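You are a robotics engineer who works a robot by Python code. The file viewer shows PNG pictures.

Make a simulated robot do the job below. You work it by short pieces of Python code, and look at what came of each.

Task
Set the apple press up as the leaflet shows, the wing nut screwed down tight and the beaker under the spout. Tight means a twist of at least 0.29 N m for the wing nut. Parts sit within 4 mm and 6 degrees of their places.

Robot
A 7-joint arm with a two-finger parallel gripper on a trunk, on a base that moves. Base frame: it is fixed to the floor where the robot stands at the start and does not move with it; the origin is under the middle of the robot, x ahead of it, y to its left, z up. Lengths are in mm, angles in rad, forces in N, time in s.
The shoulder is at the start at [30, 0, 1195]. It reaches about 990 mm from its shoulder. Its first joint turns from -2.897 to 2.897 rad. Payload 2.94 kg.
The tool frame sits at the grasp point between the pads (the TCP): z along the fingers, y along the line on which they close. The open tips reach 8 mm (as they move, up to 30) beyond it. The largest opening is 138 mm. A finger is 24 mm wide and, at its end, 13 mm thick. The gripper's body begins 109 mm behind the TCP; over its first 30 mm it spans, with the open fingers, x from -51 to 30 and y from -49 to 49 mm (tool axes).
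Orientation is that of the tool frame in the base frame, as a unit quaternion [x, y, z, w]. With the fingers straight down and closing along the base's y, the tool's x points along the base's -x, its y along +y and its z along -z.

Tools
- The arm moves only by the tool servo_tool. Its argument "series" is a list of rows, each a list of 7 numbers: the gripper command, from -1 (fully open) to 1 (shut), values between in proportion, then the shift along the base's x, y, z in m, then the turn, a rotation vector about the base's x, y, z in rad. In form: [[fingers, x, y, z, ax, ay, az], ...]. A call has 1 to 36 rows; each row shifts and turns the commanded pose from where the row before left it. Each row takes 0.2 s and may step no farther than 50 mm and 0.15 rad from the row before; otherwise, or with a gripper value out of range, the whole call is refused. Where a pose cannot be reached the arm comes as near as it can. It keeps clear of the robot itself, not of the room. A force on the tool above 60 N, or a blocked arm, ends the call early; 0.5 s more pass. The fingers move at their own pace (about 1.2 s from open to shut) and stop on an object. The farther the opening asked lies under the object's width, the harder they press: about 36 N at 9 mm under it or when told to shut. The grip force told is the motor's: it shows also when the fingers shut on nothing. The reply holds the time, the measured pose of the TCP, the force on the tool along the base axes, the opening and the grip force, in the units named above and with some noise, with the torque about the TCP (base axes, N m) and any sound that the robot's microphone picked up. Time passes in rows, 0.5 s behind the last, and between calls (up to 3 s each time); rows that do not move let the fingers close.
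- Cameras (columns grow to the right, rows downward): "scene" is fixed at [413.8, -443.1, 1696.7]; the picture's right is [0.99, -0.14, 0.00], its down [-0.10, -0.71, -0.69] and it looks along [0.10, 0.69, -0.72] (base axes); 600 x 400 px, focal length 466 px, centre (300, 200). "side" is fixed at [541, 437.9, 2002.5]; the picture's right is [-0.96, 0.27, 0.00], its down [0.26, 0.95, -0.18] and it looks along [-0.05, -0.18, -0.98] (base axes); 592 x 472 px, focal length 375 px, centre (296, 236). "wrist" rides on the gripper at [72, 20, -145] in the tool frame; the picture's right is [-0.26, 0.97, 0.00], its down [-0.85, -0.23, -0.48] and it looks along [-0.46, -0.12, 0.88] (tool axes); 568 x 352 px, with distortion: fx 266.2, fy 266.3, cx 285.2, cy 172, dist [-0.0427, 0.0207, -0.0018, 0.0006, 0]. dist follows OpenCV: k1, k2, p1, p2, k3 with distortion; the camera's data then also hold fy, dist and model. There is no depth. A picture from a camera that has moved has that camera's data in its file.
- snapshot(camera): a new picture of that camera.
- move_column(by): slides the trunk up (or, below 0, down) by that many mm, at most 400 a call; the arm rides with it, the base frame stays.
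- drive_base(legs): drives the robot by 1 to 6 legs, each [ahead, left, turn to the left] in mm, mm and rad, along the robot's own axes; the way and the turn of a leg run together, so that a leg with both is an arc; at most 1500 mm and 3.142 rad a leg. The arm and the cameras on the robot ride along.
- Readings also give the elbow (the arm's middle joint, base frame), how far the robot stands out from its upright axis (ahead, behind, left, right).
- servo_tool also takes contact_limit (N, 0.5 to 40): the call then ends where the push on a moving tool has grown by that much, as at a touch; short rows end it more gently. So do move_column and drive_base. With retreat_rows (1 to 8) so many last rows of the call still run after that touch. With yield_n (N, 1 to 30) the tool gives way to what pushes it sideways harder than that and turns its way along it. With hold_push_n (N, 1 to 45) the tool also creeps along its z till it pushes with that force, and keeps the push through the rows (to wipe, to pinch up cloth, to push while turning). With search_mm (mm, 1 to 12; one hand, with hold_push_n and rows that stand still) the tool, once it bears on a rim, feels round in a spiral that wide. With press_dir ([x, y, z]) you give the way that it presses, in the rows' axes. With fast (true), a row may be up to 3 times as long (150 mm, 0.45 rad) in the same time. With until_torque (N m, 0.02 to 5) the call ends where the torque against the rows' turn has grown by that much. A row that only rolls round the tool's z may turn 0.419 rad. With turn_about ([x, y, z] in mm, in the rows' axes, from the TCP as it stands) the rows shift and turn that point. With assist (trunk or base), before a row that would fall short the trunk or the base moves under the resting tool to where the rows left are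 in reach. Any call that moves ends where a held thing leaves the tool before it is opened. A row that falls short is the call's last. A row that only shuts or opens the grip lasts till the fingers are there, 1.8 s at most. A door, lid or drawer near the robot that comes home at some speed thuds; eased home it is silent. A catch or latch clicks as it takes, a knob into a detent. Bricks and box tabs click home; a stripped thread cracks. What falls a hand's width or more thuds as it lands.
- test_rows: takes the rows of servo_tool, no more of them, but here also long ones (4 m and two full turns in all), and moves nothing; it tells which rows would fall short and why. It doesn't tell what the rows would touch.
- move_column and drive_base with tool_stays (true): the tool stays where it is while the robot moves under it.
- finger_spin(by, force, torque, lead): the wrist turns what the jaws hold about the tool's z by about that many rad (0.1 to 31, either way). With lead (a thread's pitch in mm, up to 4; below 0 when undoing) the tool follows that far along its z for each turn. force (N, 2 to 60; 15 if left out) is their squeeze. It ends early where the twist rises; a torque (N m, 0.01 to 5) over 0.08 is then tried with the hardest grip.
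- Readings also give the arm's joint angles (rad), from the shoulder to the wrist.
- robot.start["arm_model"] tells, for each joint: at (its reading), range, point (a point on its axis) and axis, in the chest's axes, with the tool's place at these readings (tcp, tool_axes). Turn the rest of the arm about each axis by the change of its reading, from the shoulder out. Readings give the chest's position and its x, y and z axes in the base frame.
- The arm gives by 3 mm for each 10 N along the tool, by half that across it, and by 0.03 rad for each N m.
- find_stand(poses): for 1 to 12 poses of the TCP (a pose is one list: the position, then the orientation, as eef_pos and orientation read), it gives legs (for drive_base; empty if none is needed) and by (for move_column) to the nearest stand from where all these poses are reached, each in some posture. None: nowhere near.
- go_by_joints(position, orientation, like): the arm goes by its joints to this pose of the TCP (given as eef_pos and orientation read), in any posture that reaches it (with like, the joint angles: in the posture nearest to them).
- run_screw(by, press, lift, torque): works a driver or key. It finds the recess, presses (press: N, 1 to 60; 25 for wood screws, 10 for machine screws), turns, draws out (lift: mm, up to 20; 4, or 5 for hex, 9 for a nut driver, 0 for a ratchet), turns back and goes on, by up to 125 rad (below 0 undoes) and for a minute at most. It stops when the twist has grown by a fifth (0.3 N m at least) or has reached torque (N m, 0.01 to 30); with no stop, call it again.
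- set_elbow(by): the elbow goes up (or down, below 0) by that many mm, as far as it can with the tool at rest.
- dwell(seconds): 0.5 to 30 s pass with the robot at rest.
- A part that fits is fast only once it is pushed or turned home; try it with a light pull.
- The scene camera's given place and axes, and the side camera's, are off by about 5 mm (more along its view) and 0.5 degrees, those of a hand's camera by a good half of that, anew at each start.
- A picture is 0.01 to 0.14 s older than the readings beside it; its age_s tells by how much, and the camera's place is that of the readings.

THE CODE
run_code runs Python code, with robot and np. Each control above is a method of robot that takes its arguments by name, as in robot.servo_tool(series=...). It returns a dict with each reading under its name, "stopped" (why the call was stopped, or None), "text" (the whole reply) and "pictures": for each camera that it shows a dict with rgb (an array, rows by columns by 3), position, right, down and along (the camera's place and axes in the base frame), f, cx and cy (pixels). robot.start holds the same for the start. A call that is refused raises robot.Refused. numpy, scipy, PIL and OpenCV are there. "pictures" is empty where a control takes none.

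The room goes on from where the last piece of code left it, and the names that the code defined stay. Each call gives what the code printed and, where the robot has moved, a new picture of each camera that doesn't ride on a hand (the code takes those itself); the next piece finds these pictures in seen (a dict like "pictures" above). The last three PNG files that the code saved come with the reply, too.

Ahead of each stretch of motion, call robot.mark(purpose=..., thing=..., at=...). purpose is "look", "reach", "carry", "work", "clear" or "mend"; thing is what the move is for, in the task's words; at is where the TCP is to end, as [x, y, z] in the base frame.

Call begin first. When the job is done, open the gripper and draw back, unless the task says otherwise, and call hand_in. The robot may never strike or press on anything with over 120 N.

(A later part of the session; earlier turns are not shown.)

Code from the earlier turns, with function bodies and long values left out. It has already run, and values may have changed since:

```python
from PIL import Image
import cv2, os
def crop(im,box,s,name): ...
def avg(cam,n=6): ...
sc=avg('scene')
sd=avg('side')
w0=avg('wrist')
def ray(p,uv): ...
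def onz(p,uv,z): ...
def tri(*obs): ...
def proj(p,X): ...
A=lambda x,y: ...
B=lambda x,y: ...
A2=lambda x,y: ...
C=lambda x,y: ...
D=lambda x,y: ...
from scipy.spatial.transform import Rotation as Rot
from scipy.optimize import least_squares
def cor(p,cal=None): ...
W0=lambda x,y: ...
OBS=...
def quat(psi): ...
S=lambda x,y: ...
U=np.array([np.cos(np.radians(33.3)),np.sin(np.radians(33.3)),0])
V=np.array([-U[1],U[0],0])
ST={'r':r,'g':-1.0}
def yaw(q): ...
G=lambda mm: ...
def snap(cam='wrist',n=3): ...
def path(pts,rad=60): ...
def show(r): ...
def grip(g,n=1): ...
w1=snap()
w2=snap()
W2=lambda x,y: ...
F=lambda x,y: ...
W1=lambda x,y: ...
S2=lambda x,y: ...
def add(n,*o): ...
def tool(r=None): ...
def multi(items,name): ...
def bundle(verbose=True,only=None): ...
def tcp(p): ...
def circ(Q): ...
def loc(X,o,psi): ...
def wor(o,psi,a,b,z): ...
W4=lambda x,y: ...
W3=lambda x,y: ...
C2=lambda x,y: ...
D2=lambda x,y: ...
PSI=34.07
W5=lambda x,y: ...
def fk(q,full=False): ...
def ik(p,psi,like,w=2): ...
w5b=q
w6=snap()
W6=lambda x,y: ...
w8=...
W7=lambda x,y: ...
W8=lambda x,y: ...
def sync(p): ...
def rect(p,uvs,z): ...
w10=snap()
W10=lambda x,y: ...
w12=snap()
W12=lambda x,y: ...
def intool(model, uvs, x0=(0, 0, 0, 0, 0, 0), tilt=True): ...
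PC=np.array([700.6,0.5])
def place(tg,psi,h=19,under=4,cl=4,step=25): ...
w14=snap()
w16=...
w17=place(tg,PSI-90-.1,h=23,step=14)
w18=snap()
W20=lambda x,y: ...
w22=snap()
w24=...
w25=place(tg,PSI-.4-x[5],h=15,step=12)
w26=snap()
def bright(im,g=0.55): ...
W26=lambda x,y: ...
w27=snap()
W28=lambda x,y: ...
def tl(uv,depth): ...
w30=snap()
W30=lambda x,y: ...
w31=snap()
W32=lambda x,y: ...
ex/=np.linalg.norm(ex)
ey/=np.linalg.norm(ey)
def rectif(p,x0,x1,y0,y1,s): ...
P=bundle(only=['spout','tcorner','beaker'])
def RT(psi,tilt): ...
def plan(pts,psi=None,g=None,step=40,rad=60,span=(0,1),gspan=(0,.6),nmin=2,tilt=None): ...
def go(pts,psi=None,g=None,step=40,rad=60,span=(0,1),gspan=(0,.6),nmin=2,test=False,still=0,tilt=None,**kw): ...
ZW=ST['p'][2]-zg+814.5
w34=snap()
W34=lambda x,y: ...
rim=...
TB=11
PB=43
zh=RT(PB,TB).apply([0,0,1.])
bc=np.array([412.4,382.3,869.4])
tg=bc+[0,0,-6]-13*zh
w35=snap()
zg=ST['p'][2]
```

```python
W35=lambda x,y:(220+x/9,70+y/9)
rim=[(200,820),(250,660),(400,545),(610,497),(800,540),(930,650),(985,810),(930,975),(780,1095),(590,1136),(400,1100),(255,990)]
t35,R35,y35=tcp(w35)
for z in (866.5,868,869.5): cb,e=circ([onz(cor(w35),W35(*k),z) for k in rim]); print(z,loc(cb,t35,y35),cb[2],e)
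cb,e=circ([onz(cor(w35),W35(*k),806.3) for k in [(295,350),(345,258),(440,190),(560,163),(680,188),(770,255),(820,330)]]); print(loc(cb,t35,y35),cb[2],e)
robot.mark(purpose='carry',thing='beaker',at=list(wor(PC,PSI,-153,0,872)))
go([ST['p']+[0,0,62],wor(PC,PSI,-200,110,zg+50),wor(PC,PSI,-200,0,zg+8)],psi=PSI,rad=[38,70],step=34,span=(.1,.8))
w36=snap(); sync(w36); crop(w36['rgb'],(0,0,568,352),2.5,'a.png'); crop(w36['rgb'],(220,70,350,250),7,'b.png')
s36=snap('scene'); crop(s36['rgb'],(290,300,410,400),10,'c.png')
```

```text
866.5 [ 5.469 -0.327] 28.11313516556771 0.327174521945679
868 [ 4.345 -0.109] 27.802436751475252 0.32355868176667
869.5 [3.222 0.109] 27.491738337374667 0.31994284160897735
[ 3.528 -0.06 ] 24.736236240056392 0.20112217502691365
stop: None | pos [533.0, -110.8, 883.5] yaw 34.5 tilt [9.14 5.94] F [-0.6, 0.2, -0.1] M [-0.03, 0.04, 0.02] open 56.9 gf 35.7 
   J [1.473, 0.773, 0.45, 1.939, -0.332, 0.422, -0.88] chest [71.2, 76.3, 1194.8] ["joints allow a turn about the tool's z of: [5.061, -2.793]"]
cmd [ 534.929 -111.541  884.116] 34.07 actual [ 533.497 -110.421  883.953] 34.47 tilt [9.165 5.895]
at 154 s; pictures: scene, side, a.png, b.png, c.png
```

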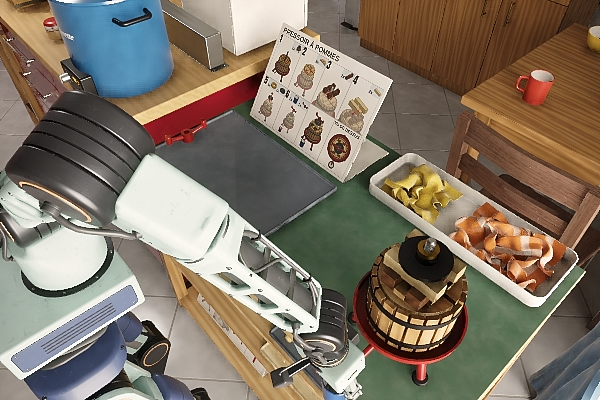

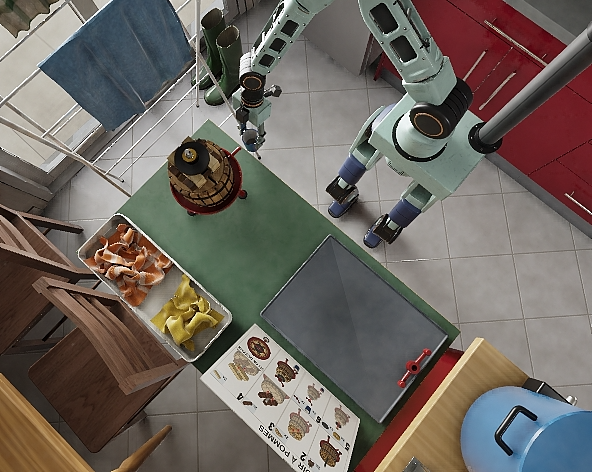

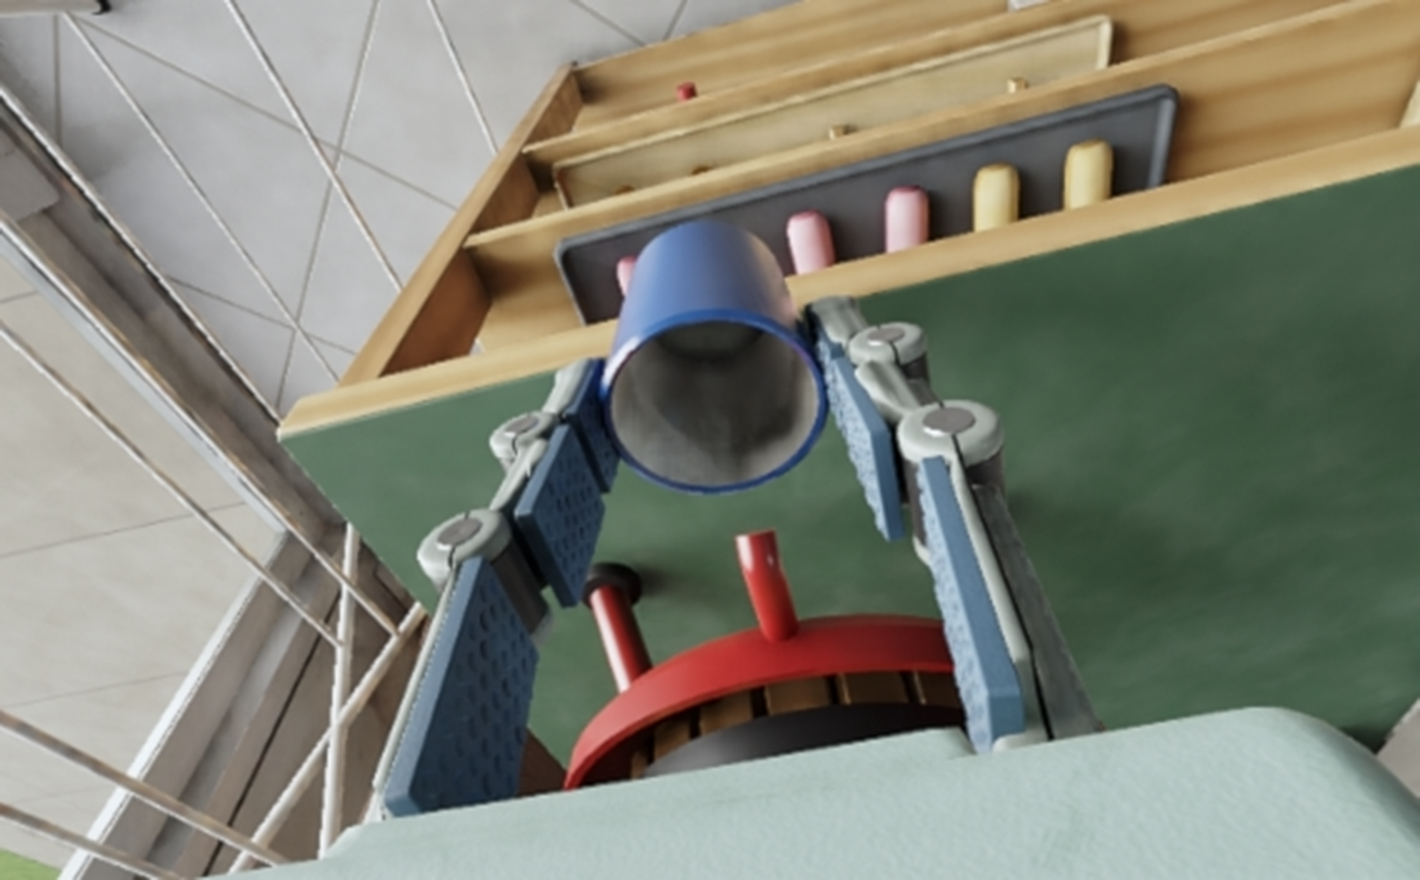

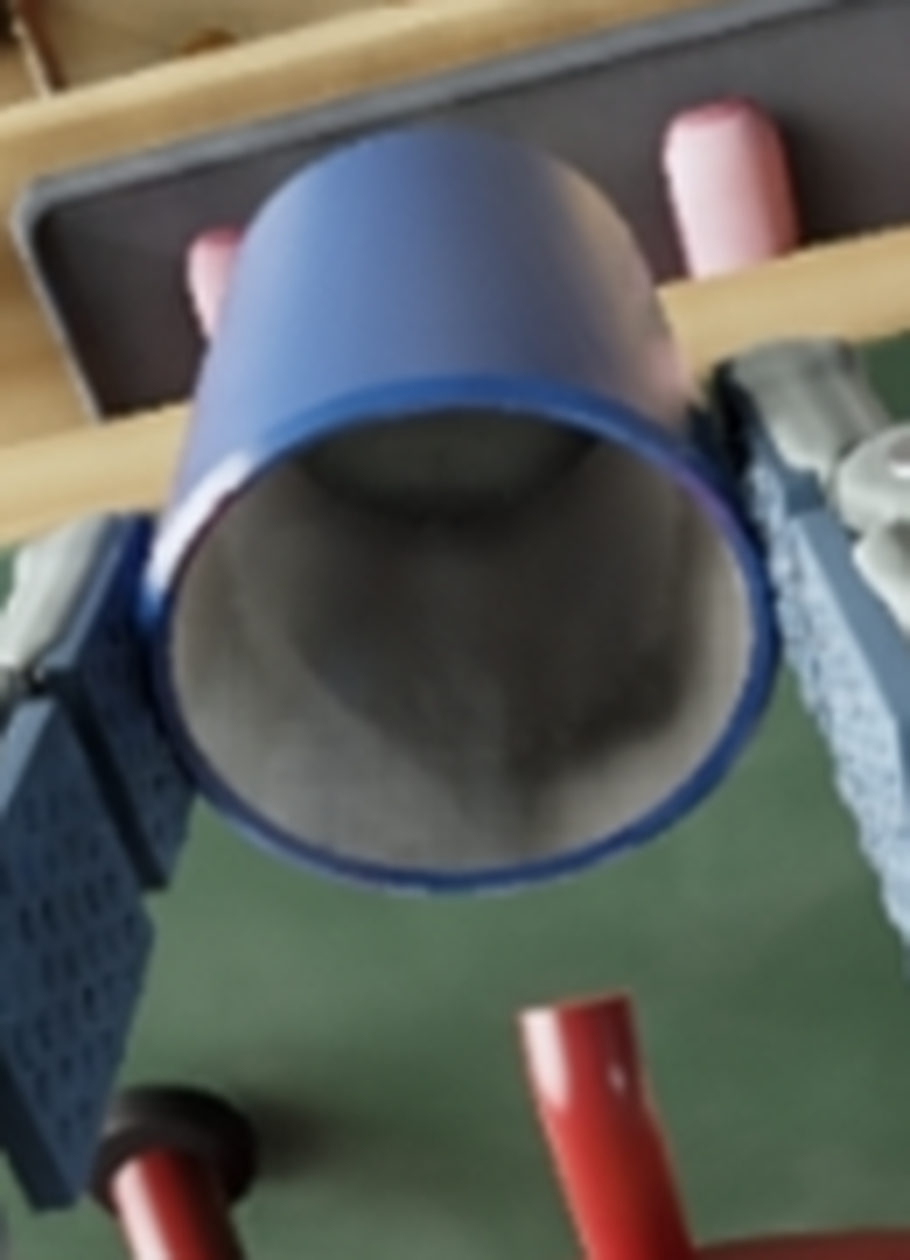

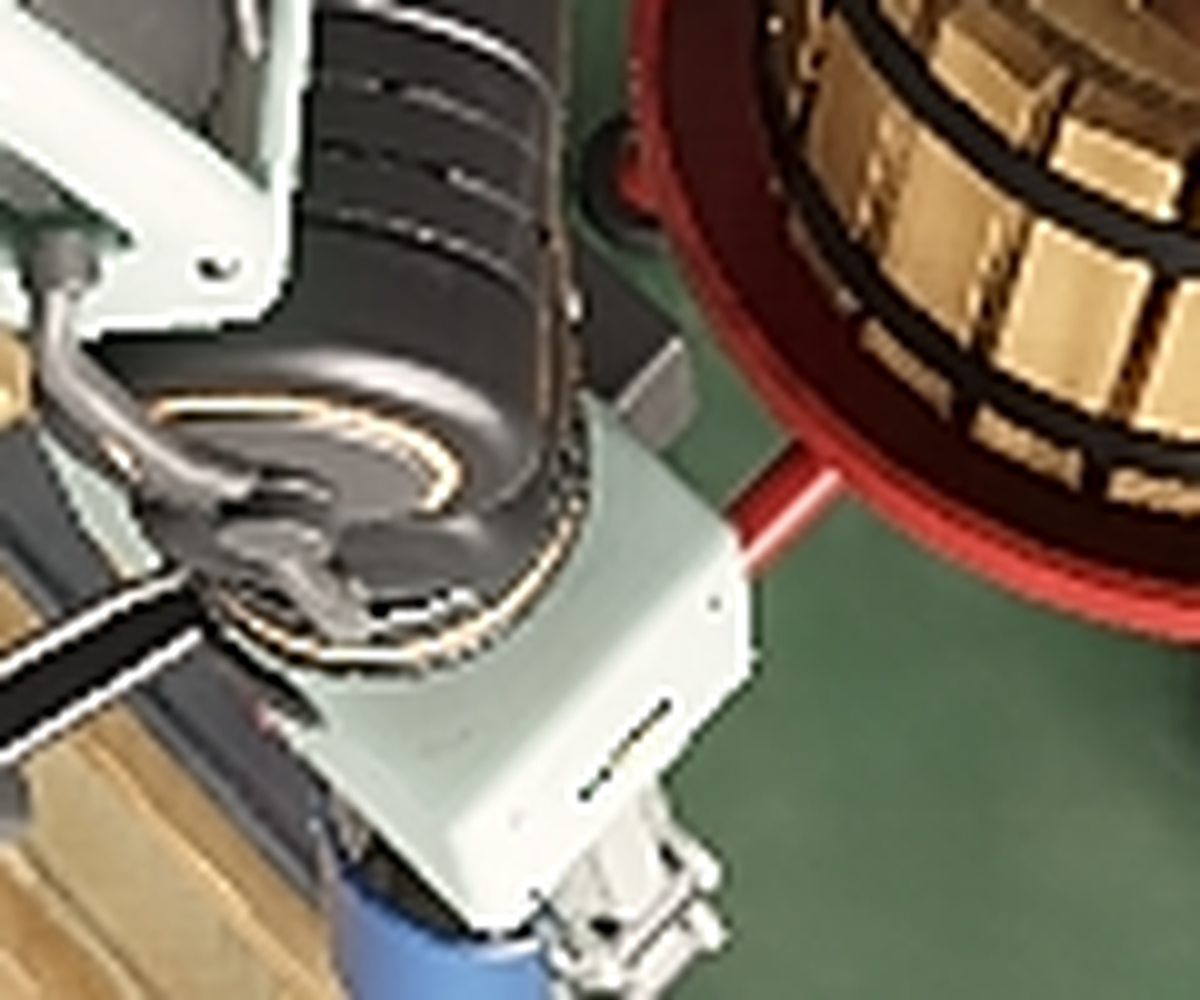

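```python
W36=lambda x,y:(220+x/7,70+y/7)
add('spout',(w36,W36(574,1001))); add('tcorner',(w36,F(276,436)))
P=bundle(only=['spout','tcorner','beaker']); print(loc(P['spout'],PC,PSI),loc(P['tcorner'],PC,PSI))
o,d=ray(cor(w36),W36(574,1001)); print('view elev',np.degrees(np.arcsin(d[2])),'dia',np.linalg.norm(onz(cor(w36),W36(518,1010),P['spout'][2])-onz(cor(w36),W36(631,993),P['spout'][2])))
# table front edge (green boundary) from several views
E=[(w36,F(280,441)),(w36,F(545,374)),(w36,F(900,288)),(w36,F(1400,167)),(w8,F(343,82)),(w8,F(575,4)),(w18,F(10,311)),(w18,F(830,7)),(w10,F(10,210)),(w10,F(730,5)),(w12,F(395,4)),(w12,F(535,362)),(w1,F(12,591)),(w1,F(914,367)),(w16,F(335,10)),(w16,F(478,335))]
def f(x): return [loc(onz(cor(p),uv,x[0]),PC,PSI)@[1,-x[2]]-x[1] for p,uv in E]
s=least_squares(f,[802,-172,0]); print(s.x,s.fun.round(1))
```

```text
{'scene': array([ 0.836, -5.201,  1.822, -0.27 ,  0.384, -0.201]), 'side': array([-0.682, -0.706, 12.738, -0.169,  0.217, -0.22 ]), 'wrist': array([ 0.217,  0.04 ,  3.67 ,  0.162, -0.063, -0.135])} wrist sd [0.171 0.492 1.007 0.034 0.036 0.038] fing [11.581 69.302  7.76  25.26  28.875] [ 0.6 -0.2  0.4  0.3 -0.7  0.6 -1.1  0.6  0.5  0.4  1.4  0.8 -0.7  0.1  0.   0.8  0.8]
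beaker [412.3 382.4 869.2] [0.6 0.4 1.4] [1.0, 0.6, 0.2, 0.7, 0.9, 0.5, 1.9]
spout [578.6 -81.4 874.9] [0.4 0.4 1.1] [0.7, 0.7, 0.5, 0.3, 0.2, 0.6, 0.5, 1.5]
tcorner [ 659.2 -249.2  798.1] [0.7 0.8 1.4] [0.2, 1.5, 0.3, 0.5, 2.1, 0.9]
[-146.914    0.485] [-174.142 -183.623]
view elev -41.924088234796336 dia 12.280442426324306
[ 798.755 -171.7      0.008] [ 0.9 -0.5 -1.  -1.7  0.8 -0.2 -0.6 -0.8  0.9  1.1  1.7 -0.5  1.8  0.2 -0.7 -1.4]
at 154 s; pictures: none, as the robot has not moved
```

```python
tg=wor(PC,PSI,-149.4-3.6,0,zg-6)
robot.mark(purpose='carry',thing='beaker',at=list(tg))
go([wor(PC,PSI,-195,0,zg-2.8),wor(PC,PSI,-153,0,zg-2.8)],psi=PSI,step=4.5,rad=4,contact_limit=3)
w37=snap(); sync(w37); print(loc(ST['p'],tg,PSI),ST['p'][2]-zg); crop(w37['rgb'],(0,0,568,352),2.5,'a.png'); crop(w37['rgb'],(220,70,350,250),7,'b.png')
```

```text
stop: None | pos [573.9, -84.8, 874.7] yaw 34.0 tilt [9.06 5.87] F [-0.2, 0.0, -0.6] M [-0.03, 0.0, -0.04] open 56.9 gf 35.7 
   J [1.361, 0.831, 0.436, 1.848, -0.358, 0.442, -0.77] chest [71.4, 76.3, 1194.5] ["joints allow a turn about the tool's z of: [4.887, -2.793]"]
cmd [573.862 -85.211 873.316] 34.07 actual [573.69  -85.235 874.04 ] 33.96 tilt [9.102 5.901]
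[-0.156  0.077] -2.0764508476927404
at 158 s; pictures: scene, side, a.png, b.png
```

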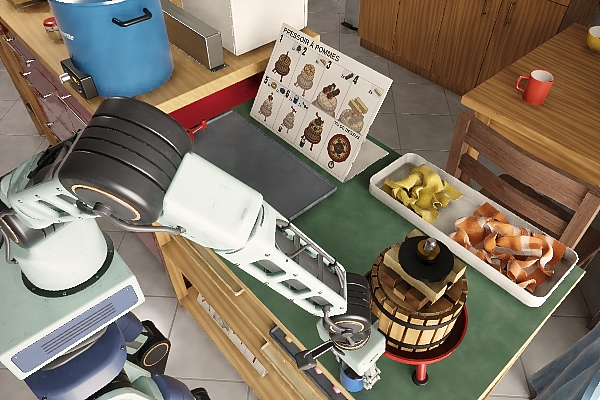

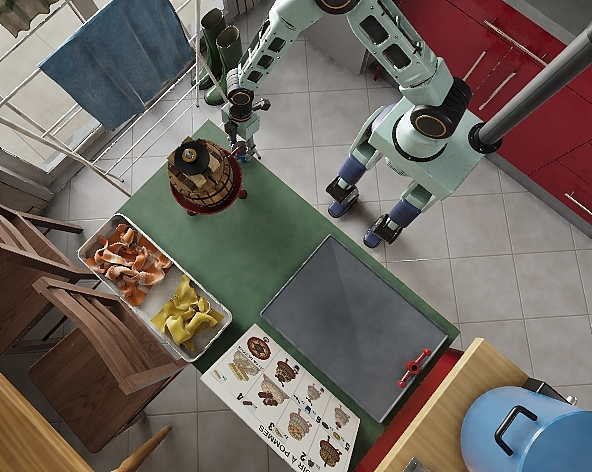

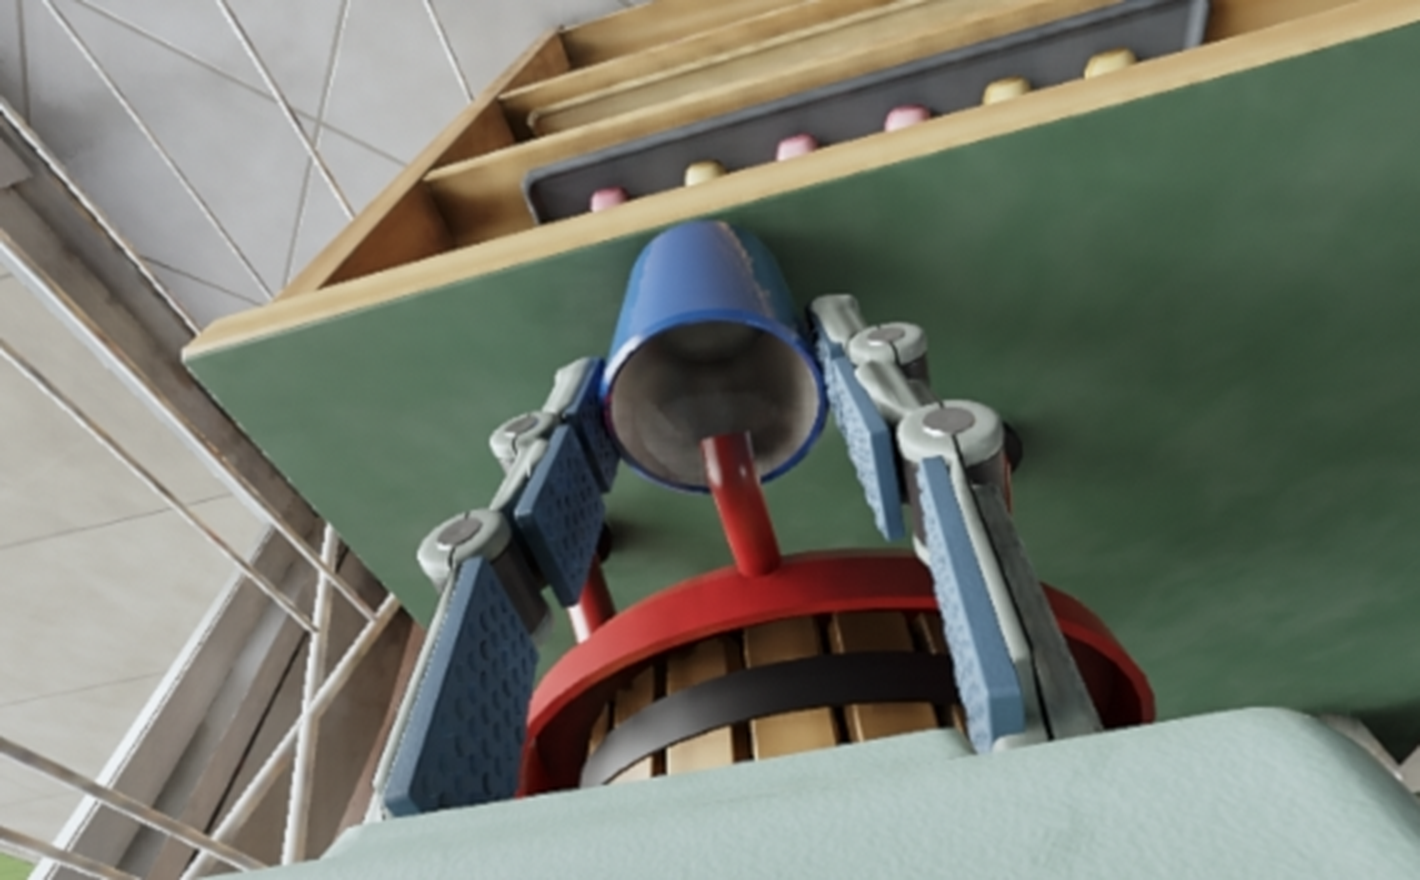

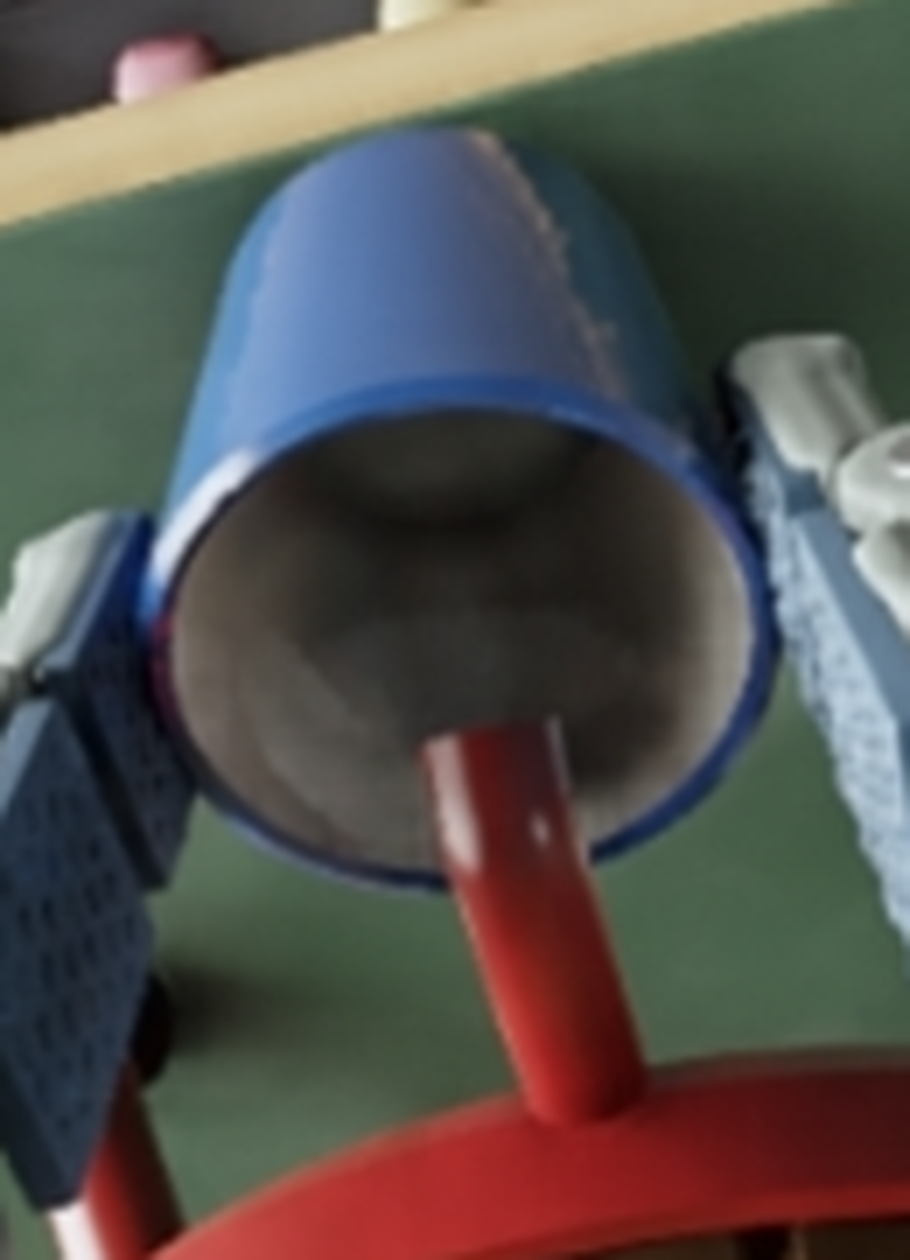

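```python
wc=cor(w37); print('spout',loc(onz(wc,W36(490,729),874.9),PC,PSI))
rim=[(157,650),(195,520),(310,425),(470,388),(620,420),(725,505),(766,630),(725,760),(605,853),(455,883),(310,856),(198,770)]
cb,e=circ([onz(wc,W36(*k),869.2+ST['p'][2]-zg) for k in rim]); print('beaker',loc(cb,PC,PSI),cb[2],e)
go([ST['p']+[0,0,-10]],step=1.3,contact_limit=2.5)
w38=snap(); sync(w38); print(loc(ST['p'],tg,PSI),ST['p'][2]-zg); crop(w38['rgb'],(220,70,350,250),7,'b.png')
```

```text
spout [-148.694    1.54 ]
beaker [-150.554    0.034] 27.382774715674916 0.3174708332830072
stop: stopped in row 8: the force on the tool changed by as much as was asked; the commanded pose now lies on the row's line, as far along as the tool got | pos [573.5, -86.1, 868.4] yaw 34.0 tilt [9.17 5.9 ] F [0.0, 0.1, 0.5] M [0.01, 0.06, 0.02] open 56.9 gf 35.6 
   J [1.358, 0.841, 0.429, 1.847, -0.36, 0.431, -0.77] chest [71.2, 76.3, 1194.5] ["joints allow a turn about the tool's z of: [4.887, -2.793]", "stopped in row 8: the force on the tool changed by as much as was asked; the commanded pose now lies on the row's line, as far along as the tool got"]
cmd [573.5 -86.1 868.4] 34.02 actual [573.59  -86.011 868.92 ] 33.95 tilt [9.143 6.056]
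[-0.673 -0.51 ] -7.19646859044974
at 160 s; pictures: scene, side, b.png
```

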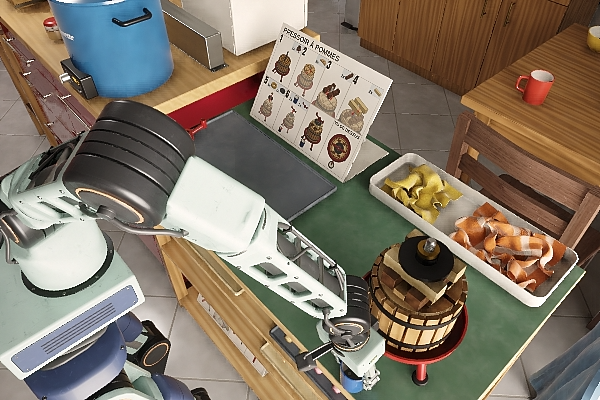

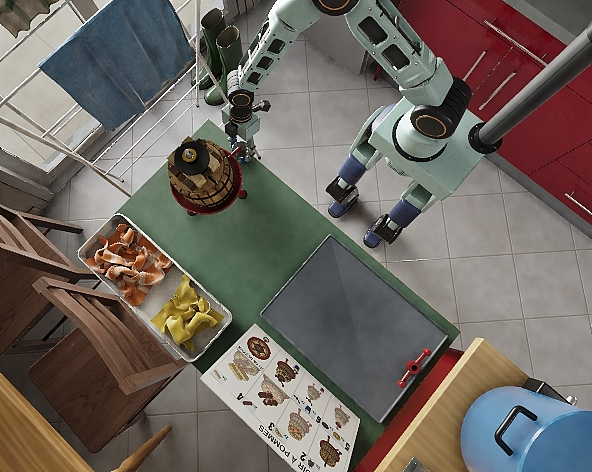

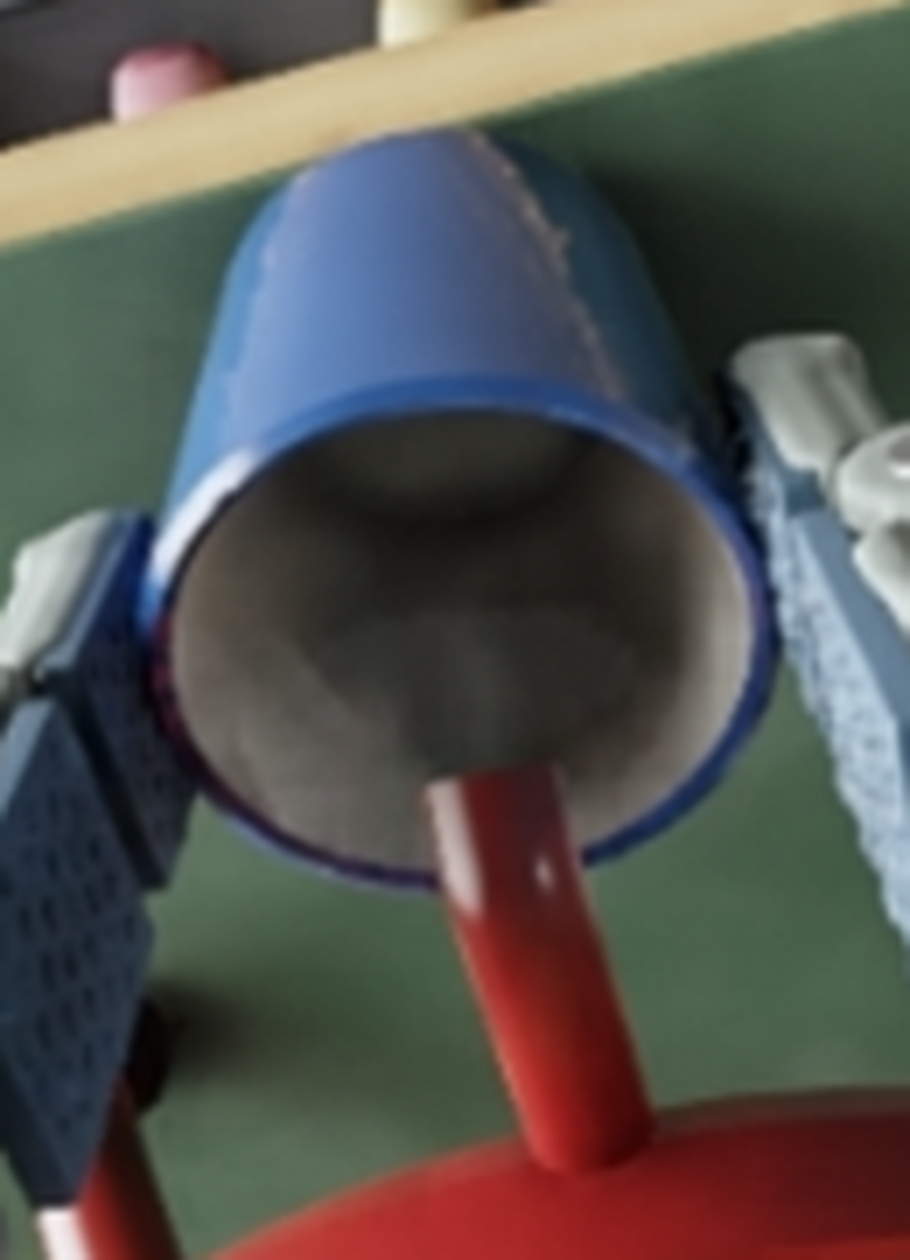

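```python
wc=cor(w38); print('spout',[loc(onz(wc,W36(493,773),z),PC,PSI) for z in (873,875)],'root',[loc(onz(wc,W36(588,1135),z),PC,PSI) for z in (884,888,892)])
cb,e=circ([onz(wc,W36(*k),869.2+ST['p'][2]-zg) for k in rim]); print('beaker',loc(cb,PC,PSI),cb[2],e)
wc=cor(w37); pan=[(521,790),(528,700),(572,651),(660,596),(740,567),(830,550),(920,555),(1060,589),(1120,630),(1152,690)]
for z in (876,880): cb,e=circ([onz(wc,F(*k),z) for k in pan[1:-1]]); print('pan',loc(cb,PC,PSI),cb[2],e)
wc=cor(w8); pan=[(519,320),(535,228),(590,157),(660,117),(745,102),(830,122),(900,168),(945,240),(958,300)]
for z in (890,895,900): cb,e=circ([onz(wc,F(*k),z) for k in pan]); print('pan w8',loc(cb,PC,PSI),cb[2],e)
print('spout w8',loc(onz(wc,(262.5,8.75),875),PC,PSI),loc(onz(wc,(262.5,4.8),878),PC,PSI),loc(onz(wc,(271,43),888),PC,PSI))
```

```text
spout [array([-145.463,    0.54 ]), array([-147.171,    0.847])] root [array([-108.155,   -0.319]), array([-113.249,    0.386]), array([-118.342,    1.091])]
beaker [-149.625   -0.438] 27.64706804857207 0.3384497650252989
pan [16.446 -0.416] 116.45691635368226 1.8591779927355532
pan [7.82  0.241] 112.68158518692728 1.7989066205980464
pan w8 [ 3.937 -1.74 ] 113.92960462414743 0.8985334341461737
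pan w8 [ 2.058 -1.437] 112.18909353959867 0.8848064636286068
pan w8 [ 0.178 -1.134] 110.44858201152604 0.8710795185066331
spout w8 [-146.575    0.099] [-149.9      1.368] [-111.265    0.076]
at 160 s; pictures: none, as the robot has not moved
```

```python
wc=cor(w31); print('hub',circ([onz(wc,F(*k),836.5) for k in [(726,135),(750,70),(815,40),(875,65),(898,125),(880,190),(808,225),(750,198)]]),'hole',circ([onz(wc,F(*k),836.5) for k in [(770,137),(813,92),(855,134),(810,181)]]))
a_,b_=onz(wc,F(690,12),822),onz(wc,F(960,290),822); d=b_-a_; WA=np.degrees(np.arctan2(d[1],d[0])); print('wing dir',WA)
robot.mark(purpose='clear',thing='beaker',at=list(ST['p']+[0,0,60]-20*U))
grip(G(78))
w39=snap(); crop(w39['rgb'],(220,70,350,250),7,'c.png')
tg=np.array([*P['nut'][:2],848.])
robot.mark(purpose='reach',thing='wing nut',at=list(tg))
go([wor(PC,PSI,-176,0,950),wor(PC,PSI,-170,200,990),tg+[0,0,150]-25*V,tg+[0,0,55]],psi=WA+28,tilt=0,g=G(58),span=(.15,.7),gspan=(.3,.7),rad=[35,100,70])
w40=snap(); sync(w40); crop(w40['rgb'],(0,0,568,352),2.5,'a.png')
crop(w40['rgb'],(225,50,345,200),8,'b.png')
```

```text
hub (array([248.419, 702.47 ,  17.093]), np.float64(0.5032857133675108)) hole (array([248.416, 702.454,   8.31 ]), np.float64(0.12453366293144086))
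wing dir 32.86902414889838
stop: None | pos [573.5, -86.0, 868.3] yaw 34.0 tilt [9.17 5.9 ] F [0.4, -0.4, -0.2] M [0.02, -0.01, -0.01] open 77.5 gf 0.1 
   J [1.358, 0.843, 0.429, 1.847, -0.36, 0.431, -0.77] chest [71.3, 76.3, 1194.5] ['mean force: [-0.03, -0.25, 0.15]', "joints allow a turn about the tool's z of: [4.887, -2.793]"]
stop: None | pos [249.1, 703.1, 902.6] yaw 60.9 tilt [-0.1  -0.06] F [-0.5, 0.3, -1.1] M [0.05, -0.02, 0.01] open 58.1 gf 0.0 
   J [-0.452, 1.105, 0.571, 1.169, -0.599, 1.03, 0.585] chest [71.2, 76.2, 1194.4] ["joints allow a turn about the tool's z of: [3.142, -3.84]"]
cmd [247.464 702.669 903.   ] 60.87 actual [248.396 703.165 902.417] 60.9 tilt [-0.03  -0.045]
at 166 s; pictures: scene, side, c.png, a.png, b.png
```

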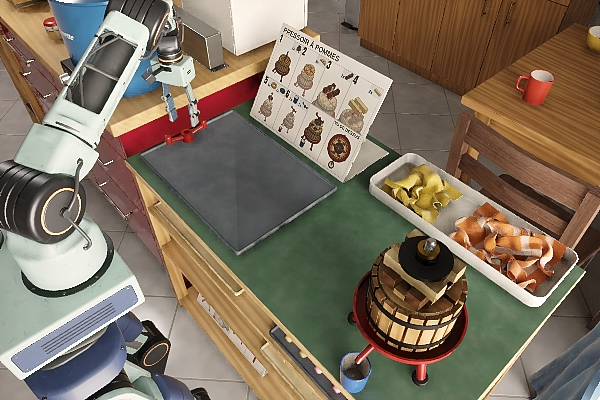

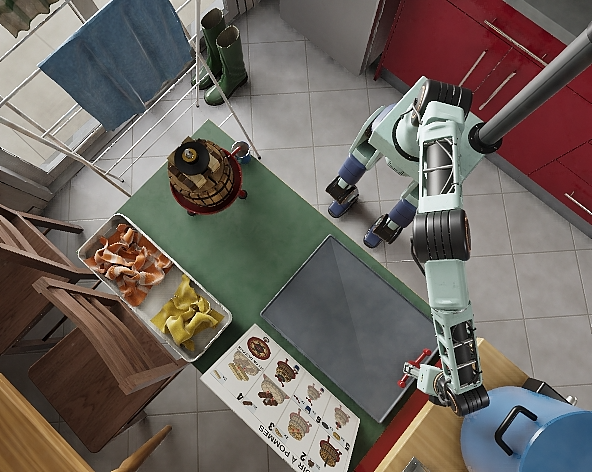

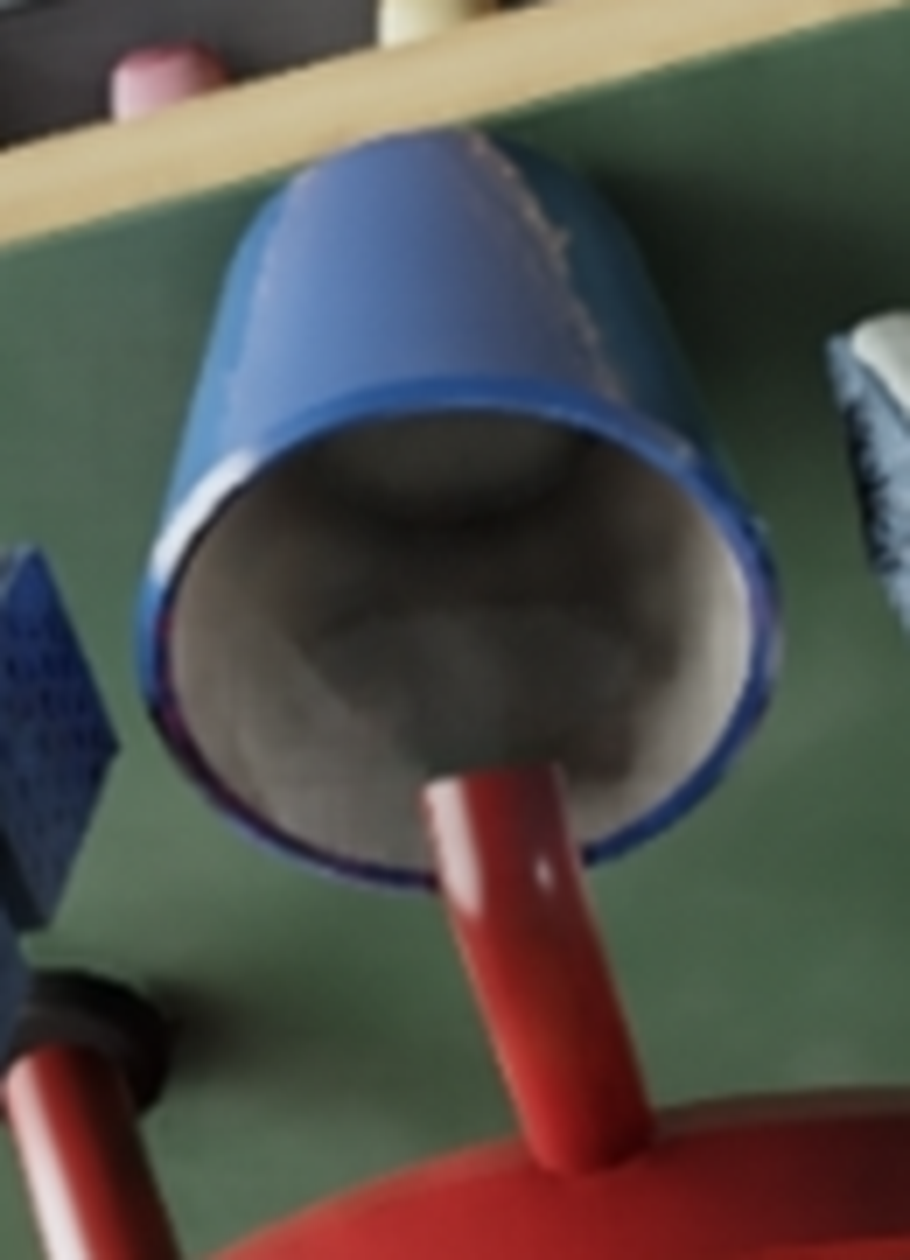

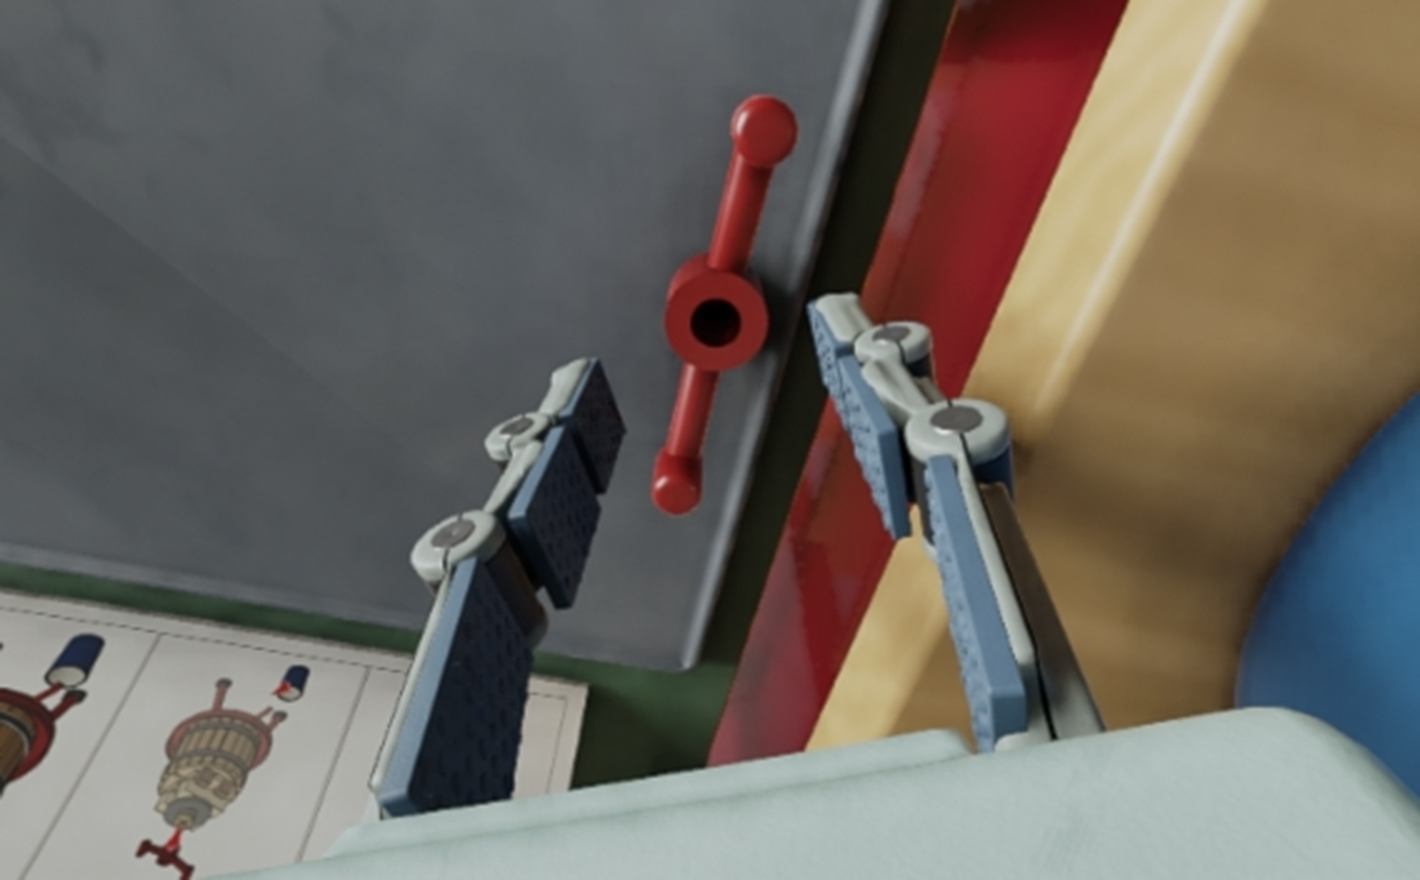

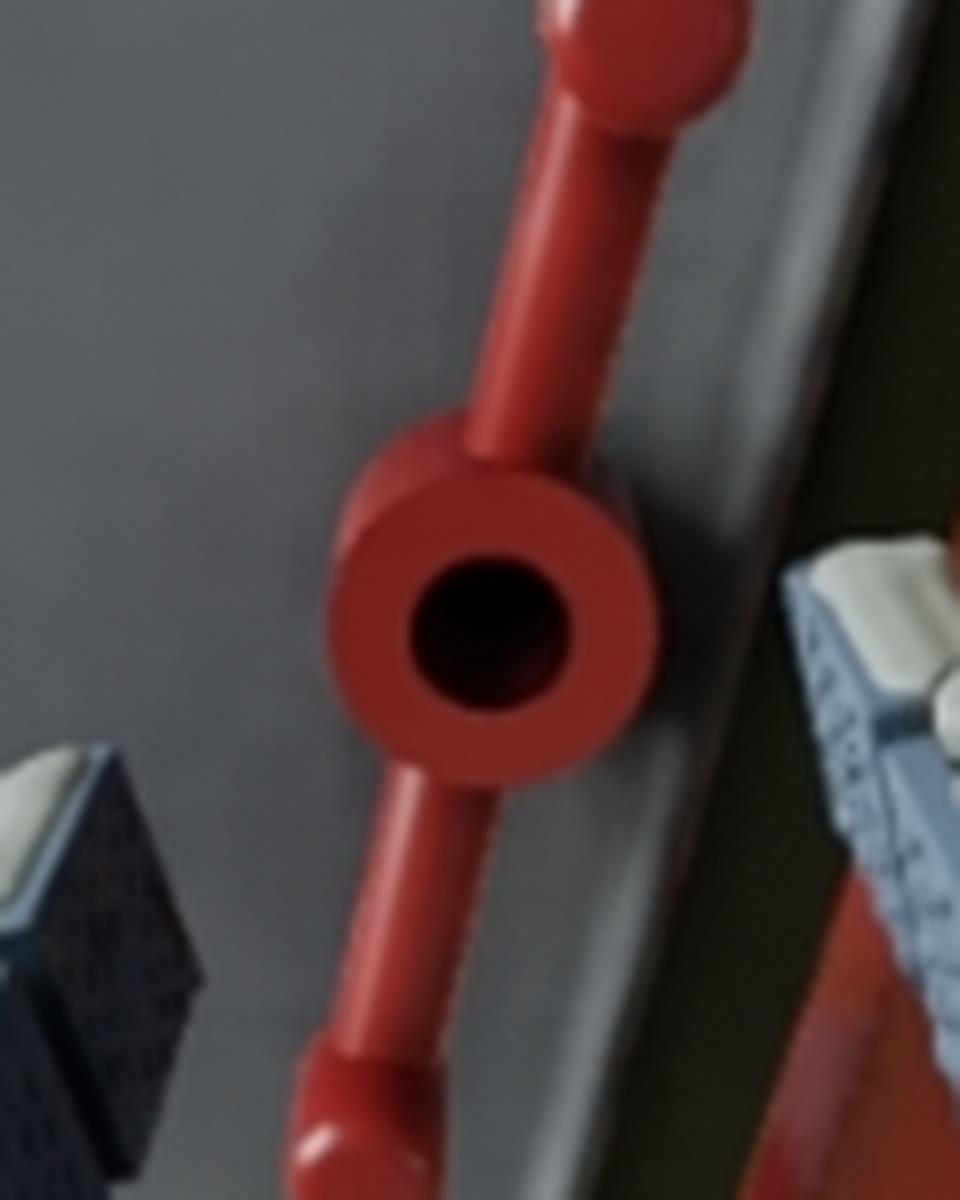

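```python
W40=lambda x,y:(225+x/8,50+y/8); wc=cor(w40)
cn,e=circ([onz(wc,W40(*k),836.5) for k in [(409,634),(434,578),(491,554),(548,578),(571,634),(547,690),(490,713),(433,690)]]); print(cn,e)
print('counter gap',[(onz(wc,F(*k),z)-tg)@V for k,z in [((1046,400),917),((962,392),880),((1250,0),917)]])
tg=np.array([cn[0],cn[1],848.])
robot.mark(purpose='reach',thing='wing nut',at=list(tg))
go([tg+[0,0,26],tg],psi=WA+22,g=G(52),span=(0,.5),step=15,rad=15)
grip(1)
w41=snap(); sync(w41); zg=ST['p'][2]; crop(w41['rgb'],(0,0,568,352),2.5,'a.png'); crop(w41['rgb'],(240,95,330,195),11,'b.png')
```

```text
[246.518 703.155   8.355] 0.15082425760006402
counter gap [np.float64(67.2473897548706), np.float64(67.4335024458785), np.float64(67.6729045150093)]
stop: None | pos [247.4, 703.1, 849.4] yaw 55.0 tilt [ 0.   -0.26] F [0.1, -0.4, -0.1] M [-0.03, 0.01, -0.03] open 52.7 gf 0.0 
   J [-0.476, 1.199, 0.538, 1.14, -0.621, 0.962, 0.695] chest [71.2, 76.4, 1194.6] ["joints allow a turn about the tool's z of: [2.967, -3.84]"]
stop: None | pos [247.6, 702.6, 849.6] yaw 55.0 tilt [ 0.11 -0.2 ] F [-0.2, -1.0, -0.3] M [0.03, 0.01, 0.0] open 33.8 gf 36.1 
   J [-0.476, 1.197, 0.536, 1.141, -0.621, 0.96, 0.695] chest [71.2, 76.3, 1194.6] ['mean force: [0.31, -0.26, 0.09]', "joints allow a turn about the tool's z of: [2.967, -3.84]"]
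cmd [246.518 703.155 848.   ] 54.87 actual [247.113 702.868 848.554] 54.99 tilt [-0.074 -0.131]
at 169 s; pictures: scene, side, a.png, b.png
```

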